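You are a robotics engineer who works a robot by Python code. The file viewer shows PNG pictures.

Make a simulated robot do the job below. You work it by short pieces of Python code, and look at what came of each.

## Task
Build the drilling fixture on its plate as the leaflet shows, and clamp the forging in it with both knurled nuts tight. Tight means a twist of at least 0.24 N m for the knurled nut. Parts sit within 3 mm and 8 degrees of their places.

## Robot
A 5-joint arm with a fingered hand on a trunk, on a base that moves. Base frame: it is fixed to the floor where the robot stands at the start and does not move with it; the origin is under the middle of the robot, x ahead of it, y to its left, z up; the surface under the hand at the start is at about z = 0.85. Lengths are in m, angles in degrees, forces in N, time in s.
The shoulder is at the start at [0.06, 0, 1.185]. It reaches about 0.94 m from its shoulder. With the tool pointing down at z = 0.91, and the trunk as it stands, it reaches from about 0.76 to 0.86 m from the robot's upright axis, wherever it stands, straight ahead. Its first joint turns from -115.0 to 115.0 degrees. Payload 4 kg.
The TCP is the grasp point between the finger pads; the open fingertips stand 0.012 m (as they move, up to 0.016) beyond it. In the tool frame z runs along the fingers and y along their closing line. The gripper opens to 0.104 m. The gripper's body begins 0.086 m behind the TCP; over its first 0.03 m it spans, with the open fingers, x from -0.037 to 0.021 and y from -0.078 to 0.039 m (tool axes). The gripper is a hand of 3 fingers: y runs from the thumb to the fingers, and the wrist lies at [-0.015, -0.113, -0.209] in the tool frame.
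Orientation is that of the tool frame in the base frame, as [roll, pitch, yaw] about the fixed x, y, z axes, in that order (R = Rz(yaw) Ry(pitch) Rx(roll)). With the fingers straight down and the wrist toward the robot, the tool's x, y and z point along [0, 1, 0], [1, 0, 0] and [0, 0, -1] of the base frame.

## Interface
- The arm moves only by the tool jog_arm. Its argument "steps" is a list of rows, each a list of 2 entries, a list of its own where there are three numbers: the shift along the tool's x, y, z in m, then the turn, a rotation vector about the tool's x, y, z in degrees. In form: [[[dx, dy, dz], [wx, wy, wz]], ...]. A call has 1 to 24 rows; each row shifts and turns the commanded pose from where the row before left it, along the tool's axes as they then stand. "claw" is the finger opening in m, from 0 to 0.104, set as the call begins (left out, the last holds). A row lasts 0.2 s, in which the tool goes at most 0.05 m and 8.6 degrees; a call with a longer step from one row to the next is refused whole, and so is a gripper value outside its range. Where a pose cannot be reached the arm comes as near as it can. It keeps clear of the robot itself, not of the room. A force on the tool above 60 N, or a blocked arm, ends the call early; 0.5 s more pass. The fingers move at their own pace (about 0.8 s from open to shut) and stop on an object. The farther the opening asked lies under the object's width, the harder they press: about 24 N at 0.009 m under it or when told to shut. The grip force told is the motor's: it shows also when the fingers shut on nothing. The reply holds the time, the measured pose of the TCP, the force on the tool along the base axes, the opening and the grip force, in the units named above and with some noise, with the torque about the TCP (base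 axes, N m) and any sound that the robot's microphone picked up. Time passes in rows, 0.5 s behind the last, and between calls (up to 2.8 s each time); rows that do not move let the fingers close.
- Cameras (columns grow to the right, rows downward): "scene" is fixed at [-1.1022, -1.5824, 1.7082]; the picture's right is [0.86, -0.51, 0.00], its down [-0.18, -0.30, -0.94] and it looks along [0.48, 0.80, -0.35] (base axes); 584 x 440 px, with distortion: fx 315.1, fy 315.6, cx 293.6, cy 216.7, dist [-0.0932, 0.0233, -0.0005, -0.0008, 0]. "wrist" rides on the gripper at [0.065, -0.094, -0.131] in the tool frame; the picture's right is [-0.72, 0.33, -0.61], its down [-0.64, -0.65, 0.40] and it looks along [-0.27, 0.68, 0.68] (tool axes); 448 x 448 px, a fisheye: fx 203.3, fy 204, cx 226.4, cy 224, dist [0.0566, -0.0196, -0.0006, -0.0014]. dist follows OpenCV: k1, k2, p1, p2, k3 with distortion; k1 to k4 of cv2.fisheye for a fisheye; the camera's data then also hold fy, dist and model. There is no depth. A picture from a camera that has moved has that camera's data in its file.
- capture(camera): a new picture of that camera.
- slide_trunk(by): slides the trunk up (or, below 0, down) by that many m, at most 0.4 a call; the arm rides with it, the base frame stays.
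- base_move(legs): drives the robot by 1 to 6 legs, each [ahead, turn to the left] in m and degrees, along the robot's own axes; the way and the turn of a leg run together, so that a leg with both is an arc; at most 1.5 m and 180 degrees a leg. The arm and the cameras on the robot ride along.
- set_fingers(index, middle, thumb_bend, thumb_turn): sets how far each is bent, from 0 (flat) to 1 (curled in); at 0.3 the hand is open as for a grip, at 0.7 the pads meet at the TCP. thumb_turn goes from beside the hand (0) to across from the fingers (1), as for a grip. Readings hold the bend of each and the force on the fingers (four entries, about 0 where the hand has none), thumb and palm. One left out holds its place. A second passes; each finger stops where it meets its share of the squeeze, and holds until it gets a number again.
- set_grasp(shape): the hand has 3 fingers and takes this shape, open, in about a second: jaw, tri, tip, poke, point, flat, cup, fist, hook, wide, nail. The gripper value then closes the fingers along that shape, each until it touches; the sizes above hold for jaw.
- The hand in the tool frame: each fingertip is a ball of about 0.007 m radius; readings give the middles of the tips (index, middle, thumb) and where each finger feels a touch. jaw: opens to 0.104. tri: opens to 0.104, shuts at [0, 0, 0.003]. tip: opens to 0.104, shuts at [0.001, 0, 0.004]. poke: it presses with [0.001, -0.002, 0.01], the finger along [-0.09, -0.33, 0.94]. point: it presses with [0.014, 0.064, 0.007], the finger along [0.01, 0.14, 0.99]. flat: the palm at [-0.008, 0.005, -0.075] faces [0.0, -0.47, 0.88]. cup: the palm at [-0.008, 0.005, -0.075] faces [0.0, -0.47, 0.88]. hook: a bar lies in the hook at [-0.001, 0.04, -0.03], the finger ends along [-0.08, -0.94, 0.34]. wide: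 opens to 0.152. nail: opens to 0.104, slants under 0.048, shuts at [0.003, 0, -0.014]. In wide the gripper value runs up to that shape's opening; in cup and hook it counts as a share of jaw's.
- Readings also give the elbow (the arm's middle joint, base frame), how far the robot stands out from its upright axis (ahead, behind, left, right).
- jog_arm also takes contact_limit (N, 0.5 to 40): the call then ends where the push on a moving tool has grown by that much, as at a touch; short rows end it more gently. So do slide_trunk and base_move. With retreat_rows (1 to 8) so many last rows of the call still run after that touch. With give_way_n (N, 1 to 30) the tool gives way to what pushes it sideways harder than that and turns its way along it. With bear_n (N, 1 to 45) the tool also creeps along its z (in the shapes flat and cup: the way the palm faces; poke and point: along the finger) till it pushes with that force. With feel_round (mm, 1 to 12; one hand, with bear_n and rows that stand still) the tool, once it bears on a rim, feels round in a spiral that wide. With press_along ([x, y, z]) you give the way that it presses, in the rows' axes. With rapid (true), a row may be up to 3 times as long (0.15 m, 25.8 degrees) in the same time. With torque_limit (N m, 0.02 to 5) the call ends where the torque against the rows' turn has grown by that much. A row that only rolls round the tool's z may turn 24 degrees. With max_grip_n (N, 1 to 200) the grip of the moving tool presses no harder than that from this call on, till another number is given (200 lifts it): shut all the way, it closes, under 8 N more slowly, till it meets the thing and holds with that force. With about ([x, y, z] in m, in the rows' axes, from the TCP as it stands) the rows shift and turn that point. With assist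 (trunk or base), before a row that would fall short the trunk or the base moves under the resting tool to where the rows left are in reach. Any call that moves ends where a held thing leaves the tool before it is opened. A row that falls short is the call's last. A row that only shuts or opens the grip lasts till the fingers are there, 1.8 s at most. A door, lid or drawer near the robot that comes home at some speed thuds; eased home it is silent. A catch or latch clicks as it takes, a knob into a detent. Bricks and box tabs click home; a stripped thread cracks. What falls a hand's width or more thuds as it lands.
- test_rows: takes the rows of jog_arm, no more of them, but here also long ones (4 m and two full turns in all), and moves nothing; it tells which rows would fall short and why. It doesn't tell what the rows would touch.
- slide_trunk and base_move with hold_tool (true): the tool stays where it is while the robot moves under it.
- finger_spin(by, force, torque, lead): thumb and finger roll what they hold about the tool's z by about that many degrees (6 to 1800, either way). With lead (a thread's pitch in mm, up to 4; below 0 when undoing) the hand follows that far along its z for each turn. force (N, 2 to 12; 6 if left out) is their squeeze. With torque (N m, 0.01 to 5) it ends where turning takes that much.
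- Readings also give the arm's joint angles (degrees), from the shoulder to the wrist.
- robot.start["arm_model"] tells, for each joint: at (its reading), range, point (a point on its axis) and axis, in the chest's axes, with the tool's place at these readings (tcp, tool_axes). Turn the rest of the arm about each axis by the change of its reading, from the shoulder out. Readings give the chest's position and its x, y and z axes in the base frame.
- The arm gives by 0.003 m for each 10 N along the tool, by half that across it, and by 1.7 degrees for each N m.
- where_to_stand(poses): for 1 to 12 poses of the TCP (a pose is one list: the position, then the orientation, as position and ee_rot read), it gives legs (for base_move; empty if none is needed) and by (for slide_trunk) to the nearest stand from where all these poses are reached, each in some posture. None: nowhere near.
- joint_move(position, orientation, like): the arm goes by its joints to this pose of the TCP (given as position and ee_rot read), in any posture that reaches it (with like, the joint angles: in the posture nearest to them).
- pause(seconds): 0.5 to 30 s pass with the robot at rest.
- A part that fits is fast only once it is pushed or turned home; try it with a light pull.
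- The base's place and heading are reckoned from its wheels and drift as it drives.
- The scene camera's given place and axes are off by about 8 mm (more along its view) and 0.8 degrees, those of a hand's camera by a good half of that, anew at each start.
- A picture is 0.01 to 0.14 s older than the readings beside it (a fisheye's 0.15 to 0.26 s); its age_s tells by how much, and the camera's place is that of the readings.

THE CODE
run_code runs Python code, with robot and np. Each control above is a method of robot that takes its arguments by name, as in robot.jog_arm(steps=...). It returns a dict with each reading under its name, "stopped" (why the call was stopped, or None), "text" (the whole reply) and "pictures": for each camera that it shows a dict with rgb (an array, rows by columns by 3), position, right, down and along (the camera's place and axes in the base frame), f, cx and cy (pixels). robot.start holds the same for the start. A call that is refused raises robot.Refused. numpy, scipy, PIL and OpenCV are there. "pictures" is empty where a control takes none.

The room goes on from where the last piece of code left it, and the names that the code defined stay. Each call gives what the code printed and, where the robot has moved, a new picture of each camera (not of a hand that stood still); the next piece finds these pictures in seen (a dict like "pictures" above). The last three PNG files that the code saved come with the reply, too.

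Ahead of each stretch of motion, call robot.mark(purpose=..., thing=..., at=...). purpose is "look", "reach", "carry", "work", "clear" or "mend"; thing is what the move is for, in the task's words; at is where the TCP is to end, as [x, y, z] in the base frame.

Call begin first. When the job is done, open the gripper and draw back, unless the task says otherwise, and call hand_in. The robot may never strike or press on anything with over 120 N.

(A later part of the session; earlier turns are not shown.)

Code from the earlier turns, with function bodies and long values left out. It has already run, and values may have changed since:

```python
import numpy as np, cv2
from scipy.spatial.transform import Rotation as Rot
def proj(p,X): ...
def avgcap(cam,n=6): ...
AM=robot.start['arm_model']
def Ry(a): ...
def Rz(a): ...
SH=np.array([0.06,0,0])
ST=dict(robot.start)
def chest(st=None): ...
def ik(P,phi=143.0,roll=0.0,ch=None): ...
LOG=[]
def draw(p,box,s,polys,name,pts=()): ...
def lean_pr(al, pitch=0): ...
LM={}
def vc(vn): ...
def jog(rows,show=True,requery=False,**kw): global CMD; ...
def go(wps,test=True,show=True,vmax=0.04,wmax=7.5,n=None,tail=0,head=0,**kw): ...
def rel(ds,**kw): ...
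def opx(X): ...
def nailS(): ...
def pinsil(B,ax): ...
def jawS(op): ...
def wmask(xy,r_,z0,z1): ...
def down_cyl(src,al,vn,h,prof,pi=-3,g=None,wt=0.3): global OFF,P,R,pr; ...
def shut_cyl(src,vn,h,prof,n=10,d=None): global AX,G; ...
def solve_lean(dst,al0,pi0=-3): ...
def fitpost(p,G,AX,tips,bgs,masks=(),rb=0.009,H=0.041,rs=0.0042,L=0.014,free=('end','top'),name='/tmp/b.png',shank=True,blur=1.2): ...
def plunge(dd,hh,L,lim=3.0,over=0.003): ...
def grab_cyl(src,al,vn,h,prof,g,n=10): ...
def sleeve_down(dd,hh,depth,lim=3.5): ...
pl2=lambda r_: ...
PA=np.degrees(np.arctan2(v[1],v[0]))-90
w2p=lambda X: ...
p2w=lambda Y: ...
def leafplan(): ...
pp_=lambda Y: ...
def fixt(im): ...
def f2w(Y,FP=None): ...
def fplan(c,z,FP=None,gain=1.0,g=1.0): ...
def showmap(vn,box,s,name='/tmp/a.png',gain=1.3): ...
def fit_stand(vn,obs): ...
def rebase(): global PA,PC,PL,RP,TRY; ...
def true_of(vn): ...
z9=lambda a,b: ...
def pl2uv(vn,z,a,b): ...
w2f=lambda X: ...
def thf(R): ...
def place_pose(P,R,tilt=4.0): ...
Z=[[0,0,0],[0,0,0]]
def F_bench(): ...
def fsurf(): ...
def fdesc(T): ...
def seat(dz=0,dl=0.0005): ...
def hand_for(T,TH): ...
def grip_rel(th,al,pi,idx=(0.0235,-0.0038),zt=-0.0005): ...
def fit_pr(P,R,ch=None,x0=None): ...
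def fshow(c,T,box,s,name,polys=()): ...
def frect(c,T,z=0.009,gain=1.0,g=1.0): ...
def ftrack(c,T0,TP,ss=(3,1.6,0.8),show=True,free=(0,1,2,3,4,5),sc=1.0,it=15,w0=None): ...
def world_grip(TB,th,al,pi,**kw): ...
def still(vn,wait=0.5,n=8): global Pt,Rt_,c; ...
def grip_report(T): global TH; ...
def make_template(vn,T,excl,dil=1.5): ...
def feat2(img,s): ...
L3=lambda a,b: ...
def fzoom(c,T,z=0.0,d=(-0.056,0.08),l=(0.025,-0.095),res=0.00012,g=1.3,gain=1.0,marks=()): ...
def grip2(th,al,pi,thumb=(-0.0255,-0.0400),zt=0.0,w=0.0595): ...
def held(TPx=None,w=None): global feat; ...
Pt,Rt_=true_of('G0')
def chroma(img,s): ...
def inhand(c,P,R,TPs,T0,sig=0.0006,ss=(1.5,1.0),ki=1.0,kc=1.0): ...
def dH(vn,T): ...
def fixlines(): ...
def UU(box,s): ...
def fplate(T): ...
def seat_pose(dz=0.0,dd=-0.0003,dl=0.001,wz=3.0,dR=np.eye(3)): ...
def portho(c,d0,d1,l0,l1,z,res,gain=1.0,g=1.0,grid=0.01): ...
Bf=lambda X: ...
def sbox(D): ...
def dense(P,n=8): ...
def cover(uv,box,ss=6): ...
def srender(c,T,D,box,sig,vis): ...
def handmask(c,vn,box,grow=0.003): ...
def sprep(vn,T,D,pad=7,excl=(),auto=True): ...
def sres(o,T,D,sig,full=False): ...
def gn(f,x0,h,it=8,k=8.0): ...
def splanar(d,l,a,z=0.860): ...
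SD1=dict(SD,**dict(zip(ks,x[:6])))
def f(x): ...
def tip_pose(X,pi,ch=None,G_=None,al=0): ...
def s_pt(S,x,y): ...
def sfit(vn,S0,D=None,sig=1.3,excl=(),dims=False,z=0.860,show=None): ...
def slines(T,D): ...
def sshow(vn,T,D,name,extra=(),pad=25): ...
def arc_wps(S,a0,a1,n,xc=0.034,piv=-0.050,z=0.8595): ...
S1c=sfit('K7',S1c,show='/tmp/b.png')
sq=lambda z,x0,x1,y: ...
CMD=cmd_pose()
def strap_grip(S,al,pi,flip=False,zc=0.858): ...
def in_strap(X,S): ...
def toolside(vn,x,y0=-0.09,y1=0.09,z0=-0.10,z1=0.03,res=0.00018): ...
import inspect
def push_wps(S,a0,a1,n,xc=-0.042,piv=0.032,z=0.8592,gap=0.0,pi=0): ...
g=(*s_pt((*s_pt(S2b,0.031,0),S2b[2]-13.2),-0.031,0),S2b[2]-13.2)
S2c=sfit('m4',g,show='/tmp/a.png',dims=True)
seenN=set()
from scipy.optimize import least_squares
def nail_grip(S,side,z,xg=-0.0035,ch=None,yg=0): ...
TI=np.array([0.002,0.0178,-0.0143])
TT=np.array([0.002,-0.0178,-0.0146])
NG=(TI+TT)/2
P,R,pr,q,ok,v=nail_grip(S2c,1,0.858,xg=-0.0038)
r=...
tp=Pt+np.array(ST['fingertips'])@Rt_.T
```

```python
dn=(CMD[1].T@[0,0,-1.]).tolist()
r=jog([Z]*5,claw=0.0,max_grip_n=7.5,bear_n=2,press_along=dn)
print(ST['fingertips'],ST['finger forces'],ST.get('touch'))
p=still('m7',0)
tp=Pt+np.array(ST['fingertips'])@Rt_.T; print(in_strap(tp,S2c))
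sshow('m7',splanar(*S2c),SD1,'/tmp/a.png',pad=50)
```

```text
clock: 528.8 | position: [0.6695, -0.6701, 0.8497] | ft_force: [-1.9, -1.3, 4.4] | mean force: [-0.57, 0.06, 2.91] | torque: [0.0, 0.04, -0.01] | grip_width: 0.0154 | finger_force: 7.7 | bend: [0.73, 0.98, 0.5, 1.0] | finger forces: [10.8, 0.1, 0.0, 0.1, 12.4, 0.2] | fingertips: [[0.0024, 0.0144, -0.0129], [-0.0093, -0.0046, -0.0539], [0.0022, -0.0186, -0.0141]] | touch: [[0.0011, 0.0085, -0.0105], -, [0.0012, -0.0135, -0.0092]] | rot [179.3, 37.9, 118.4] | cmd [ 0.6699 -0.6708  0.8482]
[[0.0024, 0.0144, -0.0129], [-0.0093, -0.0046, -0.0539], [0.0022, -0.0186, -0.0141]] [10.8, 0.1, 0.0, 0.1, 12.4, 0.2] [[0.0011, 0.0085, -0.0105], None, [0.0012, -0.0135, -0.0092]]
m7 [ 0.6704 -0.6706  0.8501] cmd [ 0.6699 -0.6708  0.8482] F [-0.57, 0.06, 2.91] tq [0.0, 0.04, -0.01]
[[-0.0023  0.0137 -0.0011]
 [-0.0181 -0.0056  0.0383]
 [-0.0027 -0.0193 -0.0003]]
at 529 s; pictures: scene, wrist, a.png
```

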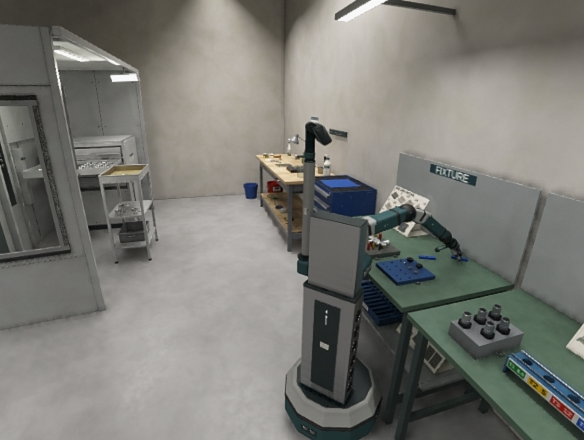

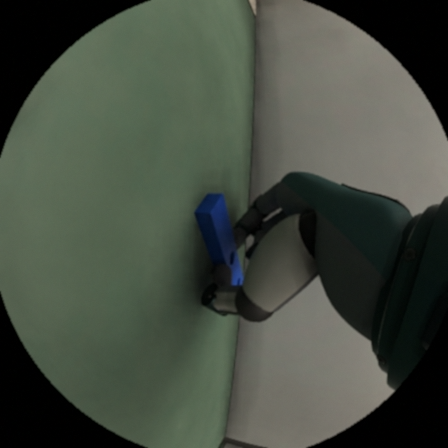

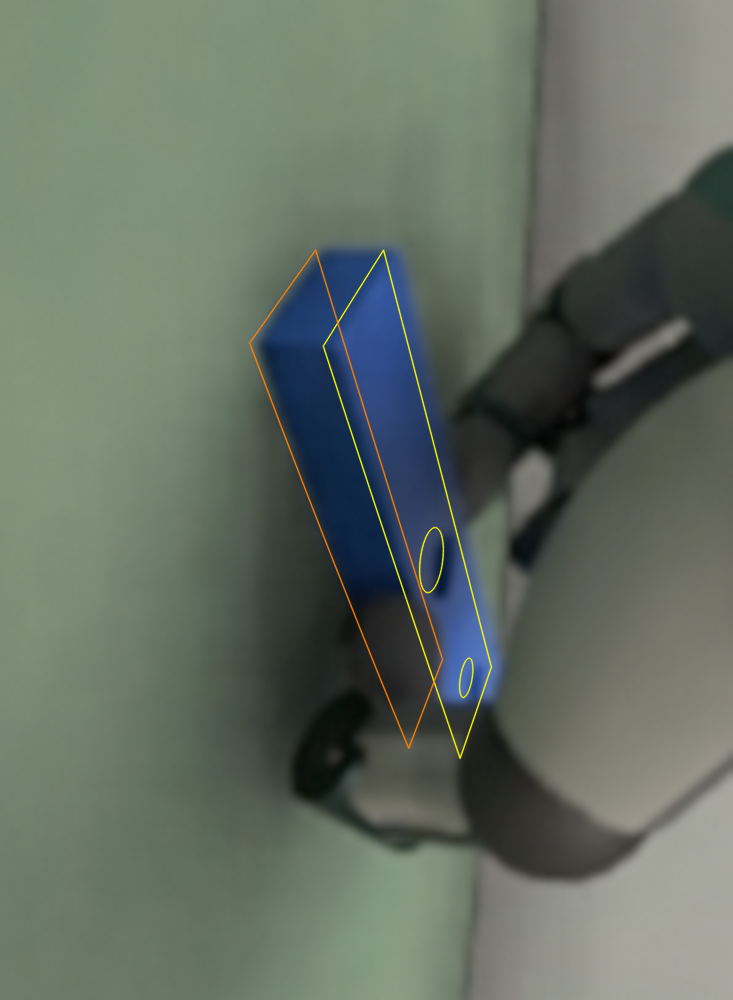

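```python
robot.mark(purpose='carry',thing='strap',at=[0.28,-0.2,0.93])
r=rel([[0,0,dz] for dz in(0.002,0.003,0.004,0.006,0.006,0.005,0.003,0.001,0,0,0)])
print(ST['fingertips'],ST['finger forces'],ST.get('touch'))
p=still('m8',0)
# strap in the tool frame as gripped
P7,R7=true_of('m7'); T7=splanar(*S2c); TH=(R7.T@(T7[0]-P7),R7.T@T7[1])
def inw(TH,P,R): return P+R@TH[0],R@TH[1]
sshow('m8',inw(TH,Pt,Rt_),SD1,'/tmp/a.png',pad=50)
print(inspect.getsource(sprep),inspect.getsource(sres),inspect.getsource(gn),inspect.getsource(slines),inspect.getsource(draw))
```

```text
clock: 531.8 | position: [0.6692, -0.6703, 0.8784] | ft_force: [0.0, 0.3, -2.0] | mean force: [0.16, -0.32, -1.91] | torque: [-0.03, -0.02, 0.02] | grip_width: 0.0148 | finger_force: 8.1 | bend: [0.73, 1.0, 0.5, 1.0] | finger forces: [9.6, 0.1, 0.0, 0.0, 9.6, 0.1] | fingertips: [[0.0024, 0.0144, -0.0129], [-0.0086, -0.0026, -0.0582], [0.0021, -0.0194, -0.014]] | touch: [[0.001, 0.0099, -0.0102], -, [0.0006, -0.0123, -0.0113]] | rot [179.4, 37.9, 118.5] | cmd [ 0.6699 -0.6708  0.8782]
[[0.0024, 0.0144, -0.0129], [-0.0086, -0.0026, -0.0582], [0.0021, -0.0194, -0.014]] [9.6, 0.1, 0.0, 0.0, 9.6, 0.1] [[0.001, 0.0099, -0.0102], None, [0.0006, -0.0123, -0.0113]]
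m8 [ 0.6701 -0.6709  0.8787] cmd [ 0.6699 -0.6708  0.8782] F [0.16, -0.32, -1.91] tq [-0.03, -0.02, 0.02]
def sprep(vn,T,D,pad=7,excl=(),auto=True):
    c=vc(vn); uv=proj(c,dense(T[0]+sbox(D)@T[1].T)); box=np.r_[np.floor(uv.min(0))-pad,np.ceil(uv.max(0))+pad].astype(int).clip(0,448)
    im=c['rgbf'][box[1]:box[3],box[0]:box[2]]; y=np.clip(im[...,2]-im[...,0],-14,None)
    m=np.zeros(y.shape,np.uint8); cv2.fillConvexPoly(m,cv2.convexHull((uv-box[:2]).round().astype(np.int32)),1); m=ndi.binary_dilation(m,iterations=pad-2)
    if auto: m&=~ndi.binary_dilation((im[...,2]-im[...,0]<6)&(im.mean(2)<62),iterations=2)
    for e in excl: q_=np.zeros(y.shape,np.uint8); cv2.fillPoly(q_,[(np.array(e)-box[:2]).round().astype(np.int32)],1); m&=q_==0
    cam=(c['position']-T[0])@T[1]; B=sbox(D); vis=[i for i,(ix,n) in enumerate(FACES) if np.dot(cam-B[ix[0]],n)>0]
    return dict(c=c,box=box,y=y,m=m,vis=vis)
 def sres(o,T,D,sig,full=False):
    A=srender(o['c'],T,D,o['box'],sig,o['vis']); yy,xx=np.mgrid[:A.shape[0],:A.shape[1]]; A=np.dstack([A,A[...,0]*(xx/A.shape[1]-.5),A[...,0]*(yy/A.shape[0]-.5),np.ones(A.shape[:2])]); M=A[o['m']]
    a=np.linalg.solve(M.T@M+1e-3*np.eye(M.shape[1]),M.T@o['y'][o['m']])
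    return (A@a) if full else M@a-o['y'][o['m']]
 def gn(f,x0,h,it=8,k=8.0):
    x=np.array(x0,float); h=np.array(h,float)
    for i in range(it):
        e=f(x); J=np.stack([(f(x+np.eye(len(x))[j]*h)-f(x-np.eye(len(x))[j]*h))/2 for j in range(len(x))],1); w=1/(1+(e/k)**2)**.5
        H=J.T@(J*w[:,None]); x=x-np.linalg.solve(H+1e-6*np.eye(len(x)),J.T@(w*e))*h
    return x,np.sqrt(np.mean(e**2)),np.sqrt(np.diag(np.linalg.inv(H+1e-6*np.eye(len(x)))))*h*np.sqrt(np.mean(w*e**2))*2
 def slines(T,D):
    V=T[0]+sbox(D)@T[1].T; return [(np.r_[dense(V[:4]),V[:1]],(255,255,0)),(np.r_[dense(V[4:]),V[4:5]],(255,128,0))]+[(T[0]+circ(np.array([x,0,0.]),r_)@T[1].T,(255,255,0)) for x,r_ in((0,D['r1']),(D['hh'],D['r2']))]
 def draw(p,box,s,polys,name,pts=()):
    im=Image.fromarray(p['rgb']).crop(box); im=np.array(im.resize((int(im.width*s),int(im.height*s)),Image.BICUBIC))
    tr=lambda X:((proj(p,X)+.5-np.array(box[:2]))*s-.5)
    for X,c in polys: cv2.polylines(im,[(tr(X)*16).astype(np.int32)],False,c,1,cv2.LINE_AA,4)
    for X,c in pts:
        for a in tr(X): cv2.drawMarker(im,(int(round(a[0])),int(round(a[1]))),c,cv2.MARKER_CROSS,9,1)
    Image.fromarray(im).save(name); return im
at 532 s; pictures: scene, wrist, a.png
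```

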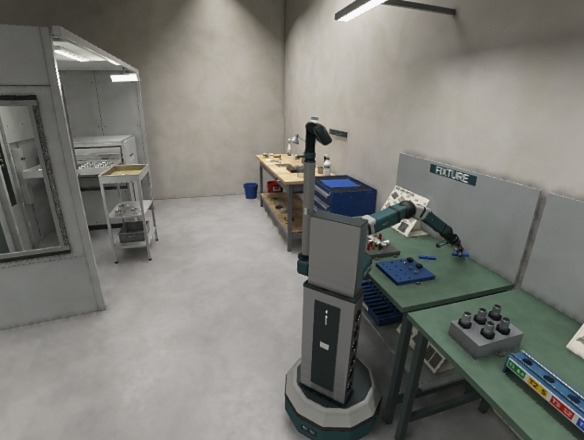

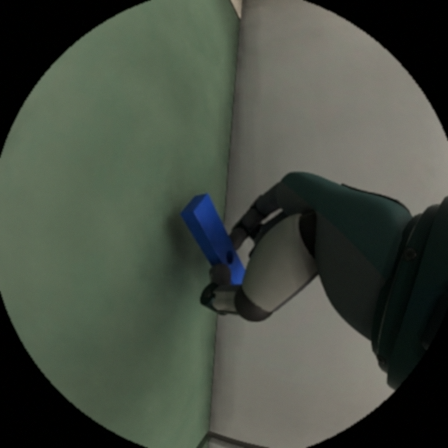

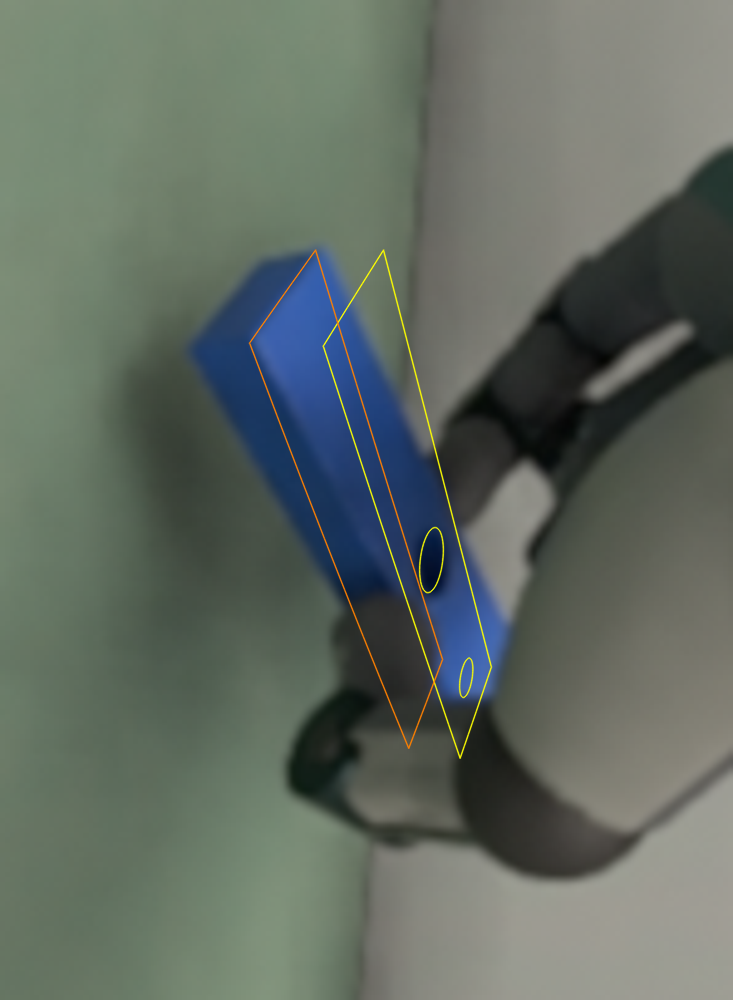

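```python
exH=[[(208,268),(222,262),(229,272),(232,284),(250,282),(250,330),(195,330)],[(228,236),(236,226),(290,170),(330,300),(244,285),(247,262),(236,252)]]
def hfit(vn,TH0,free=(0,1,2,3,4,5),excl=exH,D=None,show=None,sig=1.3,prior=None):
    D=D or SD1; P,R=true_of(vn)
    def mk(x):
        y=np.zeros(6); y[list(free)]=x
        return TH0[0]+TH0[1]@y[:3],TH0[1]@Rot.from_rotvec(np.radians(y[3:])).as_matrix()
    h=np.array([.0003]*3+[.4]*3)[list(free)]; x=np.zeros(len(free))
    for rep,(sg,pad) in enumerate(((4,16),(2.5,10),(sig,7))):
        o=sprep(vn,inw(mk(x),P,R),D,pad=pad,excl=excl,auto=False)
        if rep<2: o=dict(o,y=cv2.GaussianBlur(o['y'],(0,0),sg*.85))
        f=(lambda x:sres(o,inw(mk(x),P,R),D,sg)) if prior is None else (lambda x:np.r_[sres(o,inw(mk(x),P,R),D,sg),prior(mk(x))])
        x,rms,sd=gn(f,x,h)
    TH=mk(x); T=inw(TH,P,R); e=Rot.from_matrix(Rz(-PA)@T[1]).as_euler('ZYX',degrees=True)
    print(vn,'dx',np.round(x/h*np.array([.3]*3+[.4]*3)[list(free)],1),'rms %.1f'%rms,'yaw,pitch,roll',e.round(1),'hole',np.round(w2p(T[0][:2]),4),T[0][2].round(4),'in tool',TH[0].round(4))
    if show: sshow(vn,T,D,show,pad=40)
    return TH
TH7=hfit('m7',TH,free=(0,1,2,5),show='/tmp/b.png')
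TH8=hfit('m8',(TH7[0],TH7[1]@Ry(-10)),free=(0,1,2,3,4,5),show='/tmp/a.png')
p=still('m9',0)
TH9=hfit('m9',TH8,show='/tmp/c.png')
print(ST['clock'],robot.capture(camera='wrist')['text'][:100])
```

```text
m7 dx [-0.9 -0.7  2.3  0.8] rms 11.1 yaw,pitch,roll [-46.3   0.    0. ] hole [ 0.4443 -0.2868] 0.8623 in tool [-0.0007  0.0001 -0.0149]
m8 dx [ 0.4  3.1 -6.3  9.5  1.9  1.1] rms 12.2 yaw,pitch,roll [-45.1  -8.2   9.2] hole [ 0.4473 -0.2861] 0.8848 in tool [ 0.0018  0.0031 -0.0092]
m9 [ 0.6701 -0.6709  0.8787] cmd [ 0.6699 -0.6708  0.8782] F [0.16, -0.32, -1.91] tq [-0.03, -0.02, 0.02]
m9 dx [-0.3 -0.4  0.5 -0.4  0.  -0. ] rms 12.8 yaw,pitch,roll [-45.1  -8.1   8.8] hole [ 0.4467 -0.2862] 0.8852 in tool [ 0.0019  0.0027 -0.0097]
531.8 taken
at 532 s; pictures: b.png, a.png, c.png
```

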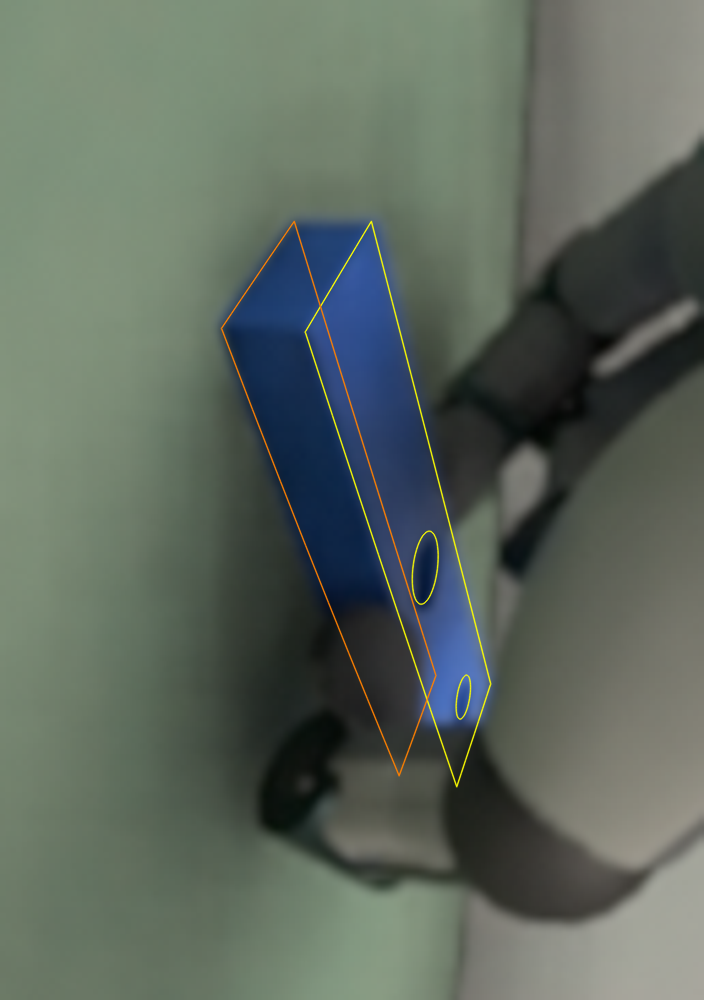

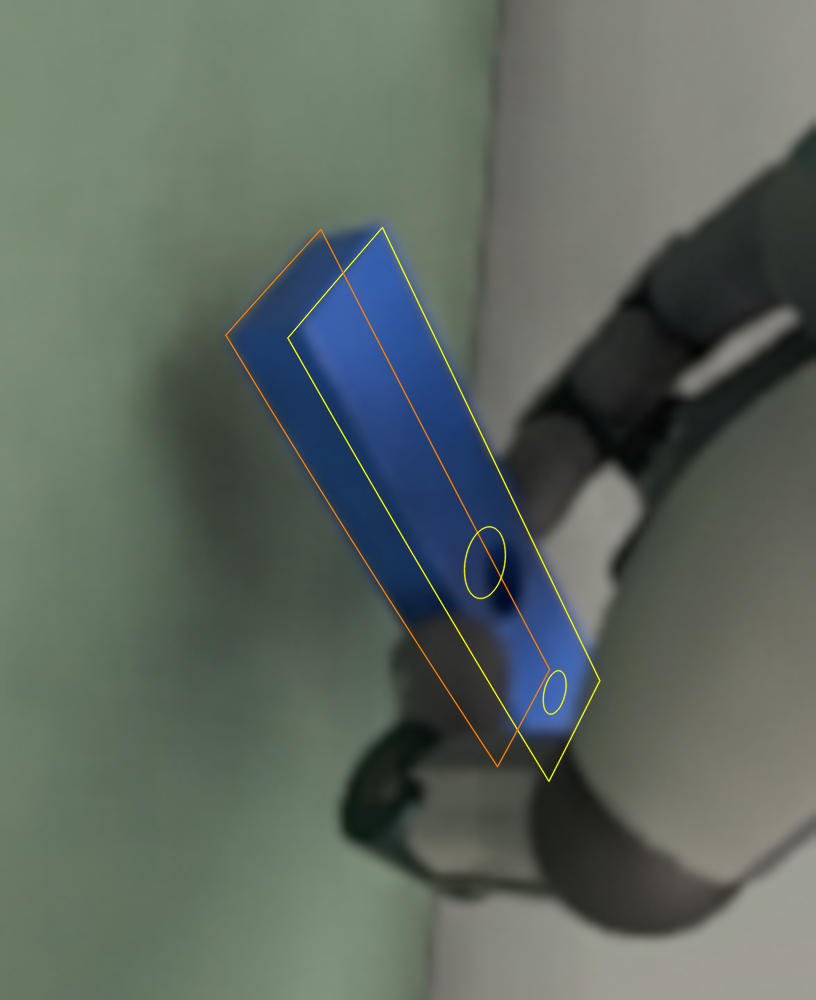

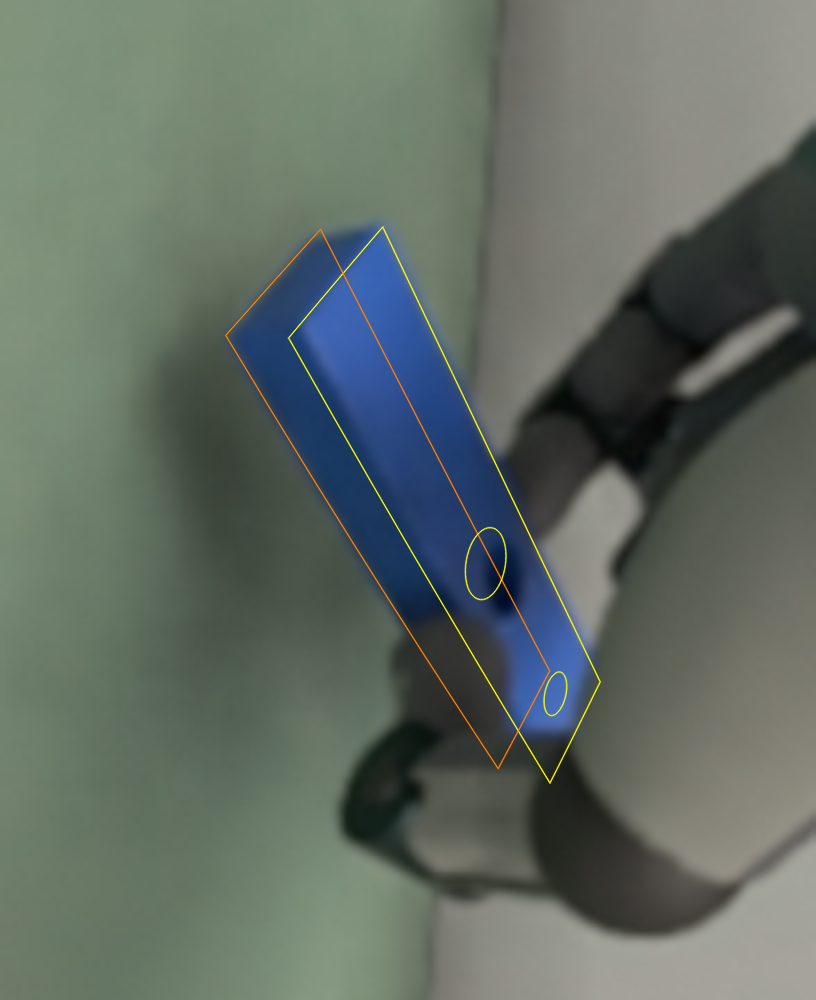

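```python
c9=vc('m9'); q=dict(c9); q['rgb']=np.clip((c9['rgbf']/255)**.7*300,0,255).astype(np.uint8)
box=(172,185,262,300); s=8
draw(q,box,s,[],'/tmp/a.png')
c7=vc('m7'); q=dict(c7); q['rgb']=np.clip((c7['rgbf']/255)**.7*300,0,255).astype(np.uint8)
draw(q,box,s,[],'/tmp/b.png')
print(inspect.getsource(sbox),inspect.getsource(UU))
print({k:(np.round(w2p(v[:2]),4),v[2:]) for k,v in LM.items() if k[0] in 'wn'})
print(AM['range'],ST['trunk travel left (down, up)'])
def chest_at(d,l,h,z): return np.r_[p2w([d,l]),z],Rz(h+PA)
c0,C0=chest(); print(w2p(c0[:2]),c0,SH,ST['robot x, y, heading'],w2p(np.array(ST['robot x, y, heading'][:2])),C0)
for z in(1.106,1.15,1.19,1.23,1.27,1.32):
    ch=(np.array([0,0,z]),np.eye(3)); out=[]
    for al,zz in((0,0.875),(0,0.93),(0,0.97),(-39,0.848),(-39,0.915),(-39,0.97)):
        rs=[r_ for r_ in np.arange(0.3,1.0,0.005) if ik(np.array([r_+SH[0],0,zz]),*lean_pr(al,0),ch=ch)[2]]
        out.append((al,zz,round(min(rs),3),round(max(rs),3)) if rs else None)
    print(z,out)
```

```text
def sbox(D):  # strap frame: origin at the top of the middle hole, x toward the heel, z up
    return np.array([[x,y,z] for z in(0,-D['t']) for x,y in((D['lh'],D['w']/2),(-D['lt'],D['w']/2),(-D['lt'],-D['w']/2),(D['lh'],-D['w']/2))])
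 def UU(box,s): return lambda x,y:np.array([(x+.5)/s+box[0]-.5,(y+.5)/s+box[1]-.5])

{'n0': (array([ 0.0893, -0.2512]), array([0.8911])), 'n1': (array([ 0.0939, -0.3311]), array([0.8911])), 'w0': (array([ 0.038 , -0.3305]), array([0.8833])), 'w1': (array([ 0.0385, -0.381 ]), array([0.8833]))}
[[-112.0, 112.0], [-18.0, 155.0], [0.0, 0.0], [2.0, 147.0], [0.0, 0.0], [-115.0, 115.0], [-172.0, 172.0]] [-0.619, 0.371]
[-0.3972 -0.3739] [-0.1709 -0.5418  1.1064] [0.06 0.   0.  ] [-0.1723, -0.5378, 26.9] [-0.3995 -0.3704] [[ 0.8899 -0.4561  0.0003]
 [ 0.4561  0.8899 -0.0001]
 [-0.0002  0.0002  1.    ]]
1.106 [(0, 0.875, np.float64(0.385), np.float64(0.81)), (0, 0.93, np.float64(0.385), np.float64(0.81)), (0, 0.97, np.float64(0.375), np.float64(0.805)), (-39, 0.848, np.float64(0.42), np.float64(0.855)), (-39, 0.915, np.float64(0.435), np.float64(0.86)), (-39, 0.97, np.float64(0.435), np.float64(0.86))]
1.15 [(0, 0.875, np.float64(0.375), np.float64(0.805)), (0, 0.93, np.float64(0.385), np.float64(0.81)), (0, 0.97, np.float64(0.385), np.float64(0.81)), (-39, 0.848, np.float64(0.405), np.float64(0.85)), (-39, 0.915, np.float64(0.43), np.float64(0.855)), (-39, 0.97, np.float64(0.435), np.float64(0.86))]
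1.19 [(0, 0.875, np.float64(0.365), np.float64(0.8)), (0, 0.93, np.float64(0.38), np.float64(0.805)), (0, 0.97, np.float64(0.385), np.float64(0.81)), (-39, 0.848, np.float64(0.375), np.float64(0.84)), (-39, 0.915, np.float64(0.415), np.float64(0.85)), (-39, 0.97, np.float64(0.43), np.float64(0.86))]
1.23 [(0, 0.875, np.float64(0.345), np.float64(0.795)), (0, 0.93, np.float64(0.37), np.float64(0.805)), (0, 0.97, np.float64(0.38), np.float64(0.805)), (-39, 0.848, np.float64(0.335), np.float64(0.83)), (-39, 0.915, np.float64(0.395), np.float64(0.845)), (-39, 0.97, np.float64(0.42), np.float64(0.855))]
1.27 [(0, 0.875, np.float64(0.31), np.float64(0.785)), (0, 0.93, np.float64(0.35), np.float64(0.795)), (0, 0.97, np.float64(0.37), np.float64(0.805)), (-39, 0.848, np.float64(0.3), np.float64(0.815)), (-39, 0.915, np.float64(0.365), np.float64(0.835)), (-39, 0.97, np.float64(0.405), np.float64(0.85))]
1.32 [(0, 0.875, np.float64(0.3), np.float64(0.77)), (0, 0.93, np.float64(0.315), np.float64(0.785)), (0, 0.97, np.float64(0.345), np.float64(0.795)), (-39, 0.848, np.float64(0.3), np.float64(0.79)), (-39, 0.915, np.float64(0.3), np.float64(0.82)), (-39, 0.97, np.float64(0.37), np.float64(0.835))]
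at 532 s; pictures: a.png, b.png
```

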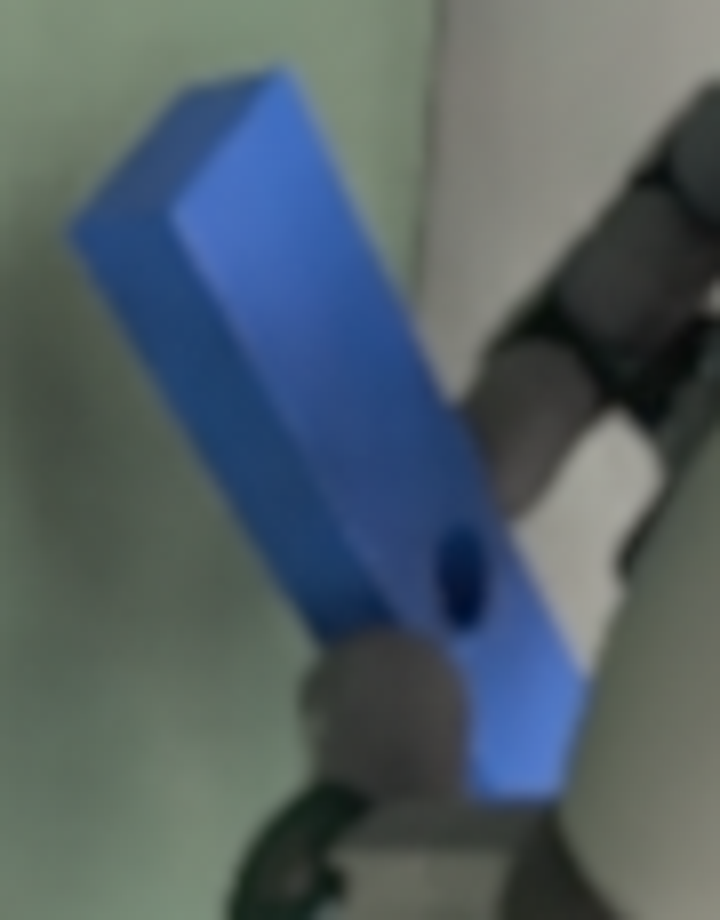

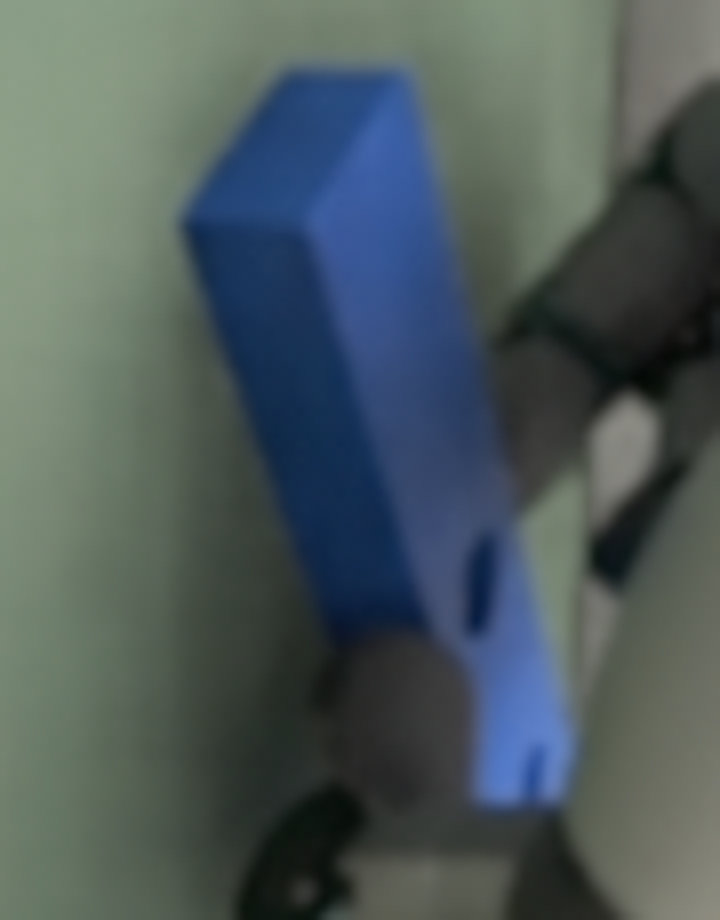

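```python
def spts(D):
    V=sbox(D); d={'V%d'%i:V[i] for i in range(8)}; d['h']=np.zeros(3); d['hh']=np.array([D['hh'],0,0]); return d
def mres(vn,T,D,pts,lines):
    c=vc(vn); S_=spts(D); e=[]
    for k,uv in pts.items(): e+=list(proj(c,(T[0]+T[1]@S_[k])[None])[0]-uv)
    for (a,b),uv in lines:
        t=np.linspace(0,1,200)[:,None]; L=proj(c,T[0]+(S_[a]*(1-t)+S_[b]*t)@T[1].T); i=np.argmin(np.linalg.norm(L-uv,axis=1)).clip(1,198); u=L[i+1]-L[i-1]; u/=np.linalg.norm(u); d=uv-L[i]; e.append(u[0]*d[1]-u[1]*d[0])
    return np.array(e)
def mfit(vn,TH0,pts,lines,D=None,free=(0,1,2,3,4,5),prior=None,show=None):
    D=D or SD1; P,R=true_of(vn)
    def mk(x):
        y=np.zeros(6); y[list(free)]=x
        return TH0[0]+TH0[1]@y[:3]*1e-3,TH0[1]@Rot.from_rotvec(np.radians(y[3:])).as_matrix()
    o=least_squares(lambda x:np.r_[mres(vn,inw(mk(x),P,R),D,pts,lines),prior(mk(x)) if prior else []],np.zeros(len(free)),diff_step=None,x_scale=1.0,jac='3-point')
    TH=mk(o.x); T=inw(TH,P,R); e=Rot.from_matrix(Rz(-PA)@T[1]).as_euler('ZYX',degrees=True)
    print(vn,'dx',o.x.round(1),'sd',(np.sqrt(np.diag(np.linalg.inv(o.jac.T@o.jac)))*.4).round(1),'res',o.fun.round(1),'\n  yaw,pitch,roll',e.round(1),'hole',np.round(w2p(T[0][:2]),4),T[0][2].round(4),'in tool',TH[0].round(4))
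    if show: sshow(vn,T,D,show,pad=30)
    return TH
U=UU(box,s)
p7={'V1':U(411,68),'V2':U(305,224),'V5':U(284,68),'V6':U(180,220),'h':U(481,582),'hh':U(536,785)}
l7=[(('V1','V0'),U(575,735)),(('V1','V0'),U(490,365)),(('V6','V7'),U(333,640)),(('V2','V3'),U(410,560))]
p9={'V1':U(288,64),'V2':U(172,212),'V5':U(186,88),'V6':U(66,232),'h':U(463,578)}
l9=[(('V1','V0'),U(590,682)),(('V1','V0'),U(462,420)),(('V6','V7'),U(315,638)),(('V2','V3'),U(350,525))]
TH7=mfit('m7',TH,p7,l7,show='/tmp/b.png')
TH9=mfit('m9',TH7,p9,l9,show='/tmp/a.png')
for t_ in(0.011,0.0115,0.012):
  for w_ in(0.0214,0.022,0.023):
    D=dict(SD1,t=t_,w=w_); print(t_,w_); mfit('m7',TH,p7,l7,D); mfit('m9',TH7,p9,l9,D)
```

```text
m7 dx [-2.4 -3.3  3.9  0.7 -0.2 -0.3] sd [0.6 0.6 0.4 0.6 0.3 0.4] res [-0.5 -0.3 -0.1  0.2  1.  -0.4 -0.1 -0.   0.3  0.6  0.3 -0.3 -0.3 -1.1  0.6  0. ] 
  yaw,pitch,roll [-47.4  -0.2   0.7] hole [ 0.4414 -0.2875] 0.8639 in tool [-0.0006 -0.0025 -0.0171]
m9 dx [ -0.6   0.1  -1.7  -0.3 -11.1  -0.9] sd [0.6 0.7 0.5 0.7 0.5 0.5] res [-0.5  0.1 -0.   0.3  0.1 -0.4  0.4 -0.2  0.3  0.2 -0.1 -0.3  0.4 -0.3] 
  yaw,pitch,roll [-48.4 -11.4   0.4] hole [ 0.4408 -0.2873] 0.8907 in tool [ 0.001  -0.0024 -0.0161]
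0.011 0.0214
m7 dx [-1.7 -2.6  3.6  1.  -0.3 -0.6] sd [0.6 0.6 0.4 0.6 0.3 0.4] res [-0.3 -0.1  0.1  0.1  0.8 -0.2 -0.4 -0.2  0.3  0.5  0.3 -0.4 -0.3 -0.9  0.3  0.1] 
  yaw,pitch,roll [-47.7  -0.3   1. ] hole [ 0.4423 -0.2876] 0.8636 in tool [-0.0009 -0.0019 -0.0164]
m9 dx [ -0.    0.8  -2.1   0.2 -11.2  -1. ] sd [0.6 0.7 0.5 0.7 0.5 0.5] res [-0.2  0.2  0.1  0.2 -0.  -0.3  0.1 -0.3  0.3  0.  -0.  -0.2  0.1 -0.2] 
  yaw,pitch,roll [-48.7 -11.5   0.9] hole [ 0.4417 -0.2873] 0.8904 in tool [ 0.0007 -0.0017 -0.0154]
0.011 0.022
m7 dx [-1.  -1.9  3.2  0.5 -0.6 -1.1] sd [0.6 0.6 0.4 0.6 0.3 0.4] res [-0.3 -0.2  0.   0.1  0.9 -0.2 -0.3 -0.   0.3  0.4  0.3 -0.3 -0.2 -0.9  0.2  0.1] 
  yaw,pitch,roll [-48.2  -0.6   0.5] hole [ 0.4433 -0.2876] 0.8632 in tool [-0.0013 -0.0012 -0.0157]
m9 dx [  0.5   1.2  -2.4  -0.6 -11.6  -1.6] sd [0.6 0.7 0.5 0.7 0.5 0.5] res [-0.2  0.1  0.1  0.1  0.1 -0.2  0.1 -0.1  0.3 -0.1 -0.  -0.1 -0.  -0.2] 
  yaw,pitch,roll [-49.2 -11.8   0.2] hole [ 0.4424 -0.2873] 0.8901 in tool [ 0.0005 -0.0013 -0.0149]
0.011 0.023
m7 dx [ 0.1 -0.9  2.6 -0.4 -1.  -1.9] sd [0.6 0.6 0.4 0.6 0.3 0.4] res [-0.4 -0.4  0.   0.   1.  -0.1 -0.2  0.2  0.2  0.2  0.3 -0.2 -0.2 -0.9  0.1  0. ] 
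  yaw,pitch,roll [-49.   -1.   -0.4] hole [ 0.4448 -0.2878] 0.8626 in tool [-0.0018 -0.0002 -0.0145]
m9 dx [  1.2   1.9  -2.8  -1.9 -12.2  -2.6] sd [0.6 0.7 0.5 0.7 0.5 0.5] res [-0.2 -0.   0.1 -0.1  0.2 -0.   0.2  0.1  0.3 -0.2  0.1 -0.1 -0.3 -0.2] 
  yaw,pitch,roll [-50.  -12.4  -1. ] hole [ 0.4434 -0.2874] 0.8897 in tool [ 0.0002 -0.0006 -0.0141]
0.0115 0.0214
m7 dx [-1.  -1.9  3.2  1.4 -0.4 -0.9] sd [0.6 0.6 0.4 0.6 0.3 0.4] res [-0.   0.1  0.3  0.   0.6 -0.  -0.7 -0.3  0.4  0.4  0.3 -0.4 -0.2 -0.8  0.   0.2] 
  yaw,pitch,roll [-48.   -0.4   1.4] hole [ 0.4434 -0.2876] 0.8632 in tool [-0.0013 -0.0012 -0.0157]
m9 dx [  0.6   1.4  -2.5   0.7 -11.4  -1.2] sd [0.6 0.7 0.5 0.7 0.5 0.5] res [ 0.   0.3  0.2  0.1 -0.1 -0.1 -0.1 -0.4  0.3 -0.1  0.  -0.1 -0.1 -0.1] 
  yaw,pitch,roll [-48.9 -11.6   1.5] hole [ 0.4426 -0.2873] 0.89 in tool [ 0.0005 -0.0011 -0.0148]
0.0115 0.022
m7 dx [-0.3 -1.3  2.9  0.8 -0.6 -1.3] sd [0.6 0.6 0.4 0.6 0.3 0.4] res [-0.1  0.   0.2  0.   0.7  0.  -0.6 -0.2  0.3  0.3  0.3 -0.4 -0.2 -0.8 -0.1  0.2] 
  yaw,pitch,roll [-48.5  -0.6   0.8] hole [ 0.4443 -0.2877] 0.8629 in tool [-0.0016 -0.0005 -0.015 ]
m9 dx [  1.1   1.9  -2.7  -0.1 -11.7  -1.8] sd [0.6 0.7 0.5 0.7 0.5 0.5] res [ 0.   0.2  0.2  0.  -0.1  0.  -0.1 -0.2  0.3 -0.2  0.1 -0.  -0.2 -0.1] 
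  yaw,pitch,roll [-49.4 -11.9   0.8] hole [ 0.4433 -0.2873] 0.8898 in tool [ 0.0002 -0.0006 -0.0142]
0.0115 0.023
m7 dx [ 0.8 -0.3  2.3 -0.1 -1.1 -2.1] sd [0.6 0.6 0.4 0.6 0.3 0.4] res [-0.2 -0.2  0.2 -0.1  0.8  0.1 -0.5  0.1  0.3  0.1  0.3 -0.3 -0.1 -0.8 -0.2  0.1] 
  yaw,pitch,roll [-49.2  -1.1  -0.1] hole [ 0.4457 -0.2878] 0.8623 in tool [-0.0021  0.0004 -0.0139]
m9 dx [  1.8   2.6  -3.2  -1.4 -12.3  -2.7] sd [0.6 0.7 0.5 0.7 0.5 0.5] res [ 0.   0.1  0.2 -0.1  0.   0.1 -0.1  0.   0.2 -0.4  0.1  0.  -0.5 -0.1] 
  yaw,pitch,roll [-50.2 -12.5  -0.5] hole [ 0.4443 -0.2874] 0.8894 in tool [-0.0001  0.0001 -0.0135]
0.012 0.0214
m7 dx [-0.2 -1.2  2.9  1.8 -0.5 -1.1] sd [0.6 0.6 0.4 0.6 0.3 0.4] res [ 0.2  0.4  0.4 -0.1  0.4  0.2 -0.9 -0.5  0.4  0.3  0.3 -0.5 -0.2 -0.7 -0.3  0.3] 
  yaw,pitch,roll [-48.3  -0.5   1.8] hole [ 0.4444 -0.2877] 0.8629 in tool [-0.0017 -0.0005 -0.0149]
m9 dx [  1.2   2.1  -2.8   1.3 -11.5  -1.3] sd [0.6 0.7 0.5 0.7 0.5 0.5] res [ 0.3  0.5  0.3  0.1 -0.2  0.1 -0.4 -0.4  0.3 -0.3  0.1  0.  -0.3 -0.1] 
  yaw,pitch,roll [-49.1 -11.7   2.1] hole [ 0.4435 -0.2873] 0.8897 in tool [ 0.0002 -0.0004 -0.0141]
0.012 0.022
m7 dx [ 0.5 -0.6  2.6  1.2 -0.8 -1.6] sd [0.6 0.6 0.4 0.6 0.3 0.4] res [ 0.2  0.2  0.4 -0.1  0.5  0.2 -0.9 -0.3  0.4  0.2  0.3 -0.5 -0.1 -0.7 -0.4  0.3] 
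  yaw,pitch,roll [-48.7  -0.7   1.2] hole [ 0.4453 -0.2878] 0.8626 in tool [-0.002   0.0002 -0.0142]
m9 dx [  1.7   2.6  -3.1   0.5 -11.9  -1.9] sd [0.6 0.7 0.5 0.7 0.5 0.5] res [ 0.3  0.4  0.3 -0.  -0.2  0.2 -0.4 -0.3  0.2 -0.4  0.2  0.1 -0.5 -0.1] 
  yaw,pitch,roll [-49.6 -12.1   1.4] hole [ 0.4442 -0.2873] 0.8894 in tool [-0.      0.     -0.0136]
0.012 0.023
m7 dx [ 1.5  0.4  2.   0.2 -1.2 -2.4] sd [0.6 0.6 0.4 0.6 0.3 0.4] res [ 0.1  0.   0.4 -0.2  0.6  0.3 -0.8 -0.1  0.3  0.   0.3 -0.4 -0.1 -0.7 -0.5  0.2] 
  yaw,pitch,roll [-49.5  -1.2   0.2] hole [ 0.4467 -0.2879] 0.862 in tool [-0.0025  0.0011 -0.0132]
m9 dx [  2.4   3.3  -3.5  -0.8 -12.4  -2.8] sd [0.6 0.7 0.5 0.7 0.5 0.5] res [ 0.3  0.2  0.3 -0.2 -0.1  0.3 -0.3 -0.   0.2 -0.6  0.2  0.2 -0.8 -0.1] 
  yaw,pitch,roll [-50.4 -12.6   0.1] hole [ 0.4452 -0.2874] 0.889 in tool [-0.0003  0.0008 -0.0128]
at 532 s; pictures: b.png, a.png
```

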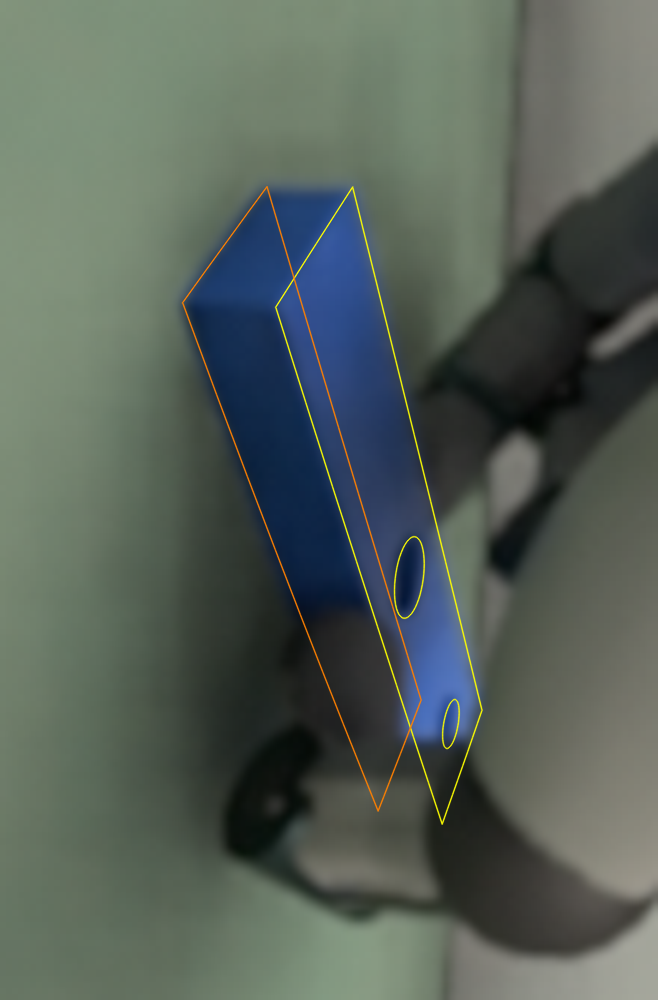

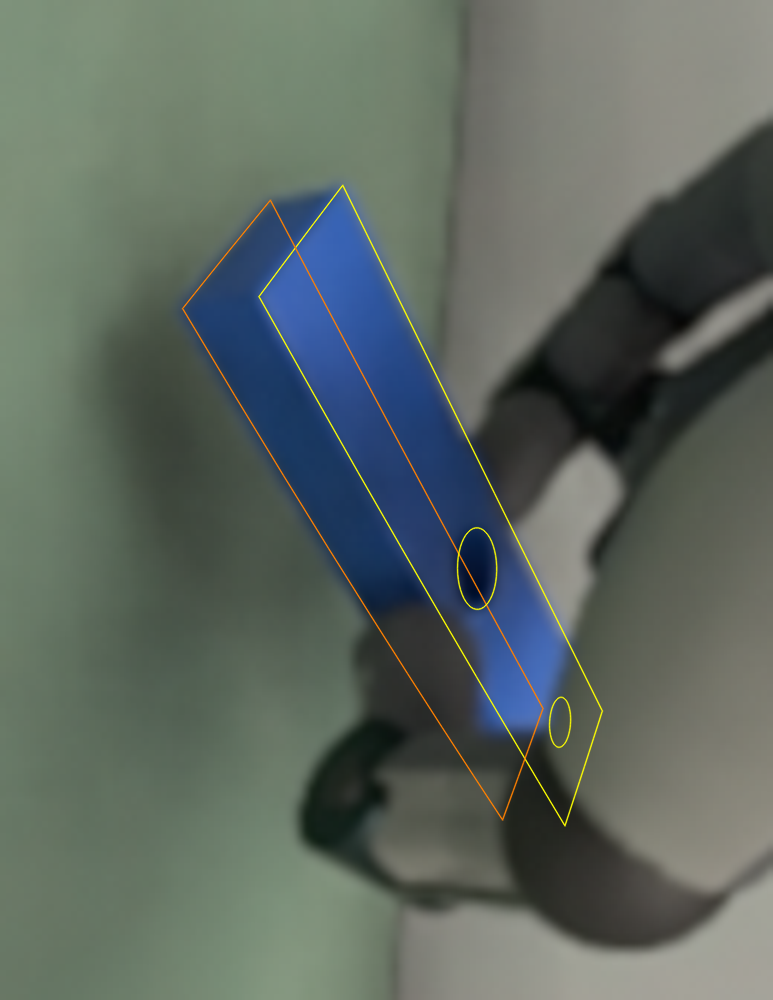

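```python
SD1=dict(SD1,w=0.022,t=0.0113)
TH7=mfit('m7',TH,p7,l7); TH9=mfit('m9',TH7,p9,l9)
b0=w2p(np.array(ST['robot x, y, heading'][:2])); h0=ST['robot x, y, heading'][2]-PA
LEG=np.array([-0.155,-0.614]); SLp=np.array([0.0416,0.0689]); SRp=np.array([-0.0426,-0.054])
def arc(b,h,s_,th,n=20):
    out=[]
    for t in np.linspace(0,1,n):
        a=np.radians(th*t); ch=s_*t*(np.sinc(a/2/np.pi)); out.append(np.r_[b+ch*np.array([np.cos(np.radians(h)+a/2),np.sin(np.radians(h)+a/2)]),h+th*t])
    return np.array(out)
sh0=b0+0.06*np.array([np.cos(np.radians(h0)),np.sin(np.radians(h0))]); hp=w2p(CMD[0][:2])-sh0; rr=np.hypot(*hp); az0=np.degrees(np.arctan2(hp[1],hp[0]))-h0; print(rr,az0)
bg=lambda v:(round(float(np.degrees(np.arctan2(v[1],v[0]))),1),round(float(np.hypot(*v)),3))
for th in(20,30,40,46):
  for s_ in(-0.16,-0.19,-0.22,-0.25):
    A=arc(b0,h0,s_,th); e=A[-1]; sh=e[:2]+0.06*np.array([np.cos(np.radians(e[2])),np.sin(np.radians(e[2]))])
    hand=sh+rr*np.array([np.cos(np.radians(e[2]+az0)),np.sin(np.radians(e[2]+az0))])
    print(th,s_,'base',e.round(3),'leg %.3f'%np.linalg.norm(A[:,:2]-LEG,axis=1).min(),'SL',bg(SLp-sh),'SR',bg(SRp-sh),'S1',bg(np.array(S1c[:2])-sh),'w1',bg(np.array([0.038,-0.381])-sh),'hand',hand.round(3))
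```

```text
m7 dx [-0.6 -1.5  3.   0.7 -0.6 -1.2] sd [0.6 0.6 0.4 0.6 0.3 0.4] res [-0.2 -0.1  0.2  0.   0.8 -0.  -0.5 -0.1  0.3  0.3  0.3 -0.3 -0.2 -0.9  0.   0.1] 
  yaw,pitch,roll [-48.3  -0.6   0.7] hole [ 0.4439 -0.2877] 0.863 in tool [-0.0015 -0.0008 -0.0152]
m9 dx [ -1.   -0.1  -1.7  -0.1 -11.3  -0.8] sd [0.6 0.7 0.5 0.7 0.5 0.5] res [-0.1  0.2  0.1  0.1 -0.  -0.1 -0.  -0.2  0.3 -0.2  0.  -0.1 -0.2 -0.2] 
  yaw,pitch,roll [-49.3 -11.9   0.5] hole [ 0.4429 -0.2873] 0.8899 in tool [ 0.0004 -0.0009 -0.0145]
0.8047987164041946 -38.37991919752086
20 -0.16 base [-0.5   -0.494 61.057] leg 0.345 SL (44.9, 0.723) SR (42.2, 0.577) S1 (18.1, 0.754) w1 (6.8, 0.512) hand [ 0.272 -0.131]
20 -0.19 base [-0.518 -0.517 61.057] leg 0.345 SL (45.2, 0.753) SR (42.6, 0.607) S1 (19.3, 0.779) w1 (9.0, 0.534) hand [ 0.253 -0.155]
20 -0.22 base [-0.537 -0.541 61.057] leg 0.345 SL (45.4, 0.783) SR (43.0, 0.636) S1 (20.4, 0.804) w1 (11.1, 0.556) hand [ 0.235 -0.178]
20 -0.25 base [-0.556 -0.564 61.057] leg 0.345 SL (45.6, 0.812) SR (43.4, 0.666) S1 (21.5, 0.83) w1 (13.0, 0.58) hand [ 0.216 -0.201]
30 -0.16 base [-0.488 -0.502 71.057] leg 0.345 SL (45.2, 0.724) SR (42.6, 0.578) S1 (18.4, 0.753) w1 (7.2, 0.51) hand [ 0.209 -0.01 ]
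30 -0.19 base [-0.504 -0.526 71.057] leg 0.345 SL (45.6, 0.753) SR (43.2, 0.607) S1 (19.7, 0.776) w1 (9.6, 0.53) hand [ 0.193 -0.035]
30 -0.22 base [-0.521 -0.551 71.057] leg 0.345 SL (46.0, 0.782) SR (43.8, 0.636) S1 (21.0, 0.8) w1 (11.8, 0.551) hand [ 0.176 -0.06 ]
30 -0.25 base [-0.538 -0.575 71.057] leg 0.345 SL (46.4, 0.811) SR (44.3, 0.665) S1 (22.2, 0.825) w1 (13.9, 0.573) hand [ 0.159 -0.084]
40 -0.16 base [-0.475 -0.508 81.057] leg 0.338 SL (45.5, 0.725) SR (43.0, 0.579) S1 (18.7, 0.752) w1 (7.6, 0.509) hand [0.126 0.097]
40 -0.19 base [-0.49  -0.533 81.057] leg 0.344 SL (46.1, 0.753) SR (43.8, 0.607) S1 (20.2, 0.774) w1 (10.2, 0.527) hand [0.111 0.072]
40 -0.22 base [-0.504 -0.559 81.057] leg 0.345 SL (46.7, 0.781) SR (44.6, 0.635) S1 (21.6, 0.796) w1 (12.6, 0.546) hand [0.097 0.046]
40 -0.25 base [-0.518 -0.585 81.057] leg 0.345 SL (47.2, 0.81) SR (45.3, 0.663) S1 (22.9, 0.819) w1 (14.8, 0.565) hand [0.083 0.02 ]
46 -0.16 base [-0.468 -0.51  87.057] leg 0.329 SL (45.7, 0.725) SR (43.2, 0.579) S1 (18.9, 0.751) w1 (7.9, 0.507) hand [0.067 0.154]
46 -0.19 base [-0.48  -0.537 87.057] leg 0.334 SL (46.4, 0.753) SR (44.2, 0.606) S1 (20.4, 0.772) w1 (10.5, 0.524) hand [0.054 0.128]
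46 -0.22 base [-0.493 -0.563 87.057] leg 0.342 SL (47.1, 0.781) SR (45.1, 0.634) S1 (21.9, 0.793) w1 (13.0, 0.542) hand [0.041 0.101]
46 -0.25 base [-0.506 -0.589 87.057] leg 0.345 SL (47.7, 0.809) SR (45.9, 0.662) S1 (23.3, 0.815) w1 (15.3, 0.561) hand [0.029 0.075]
at 532 s; pictures: none, as the robot has not moved
```

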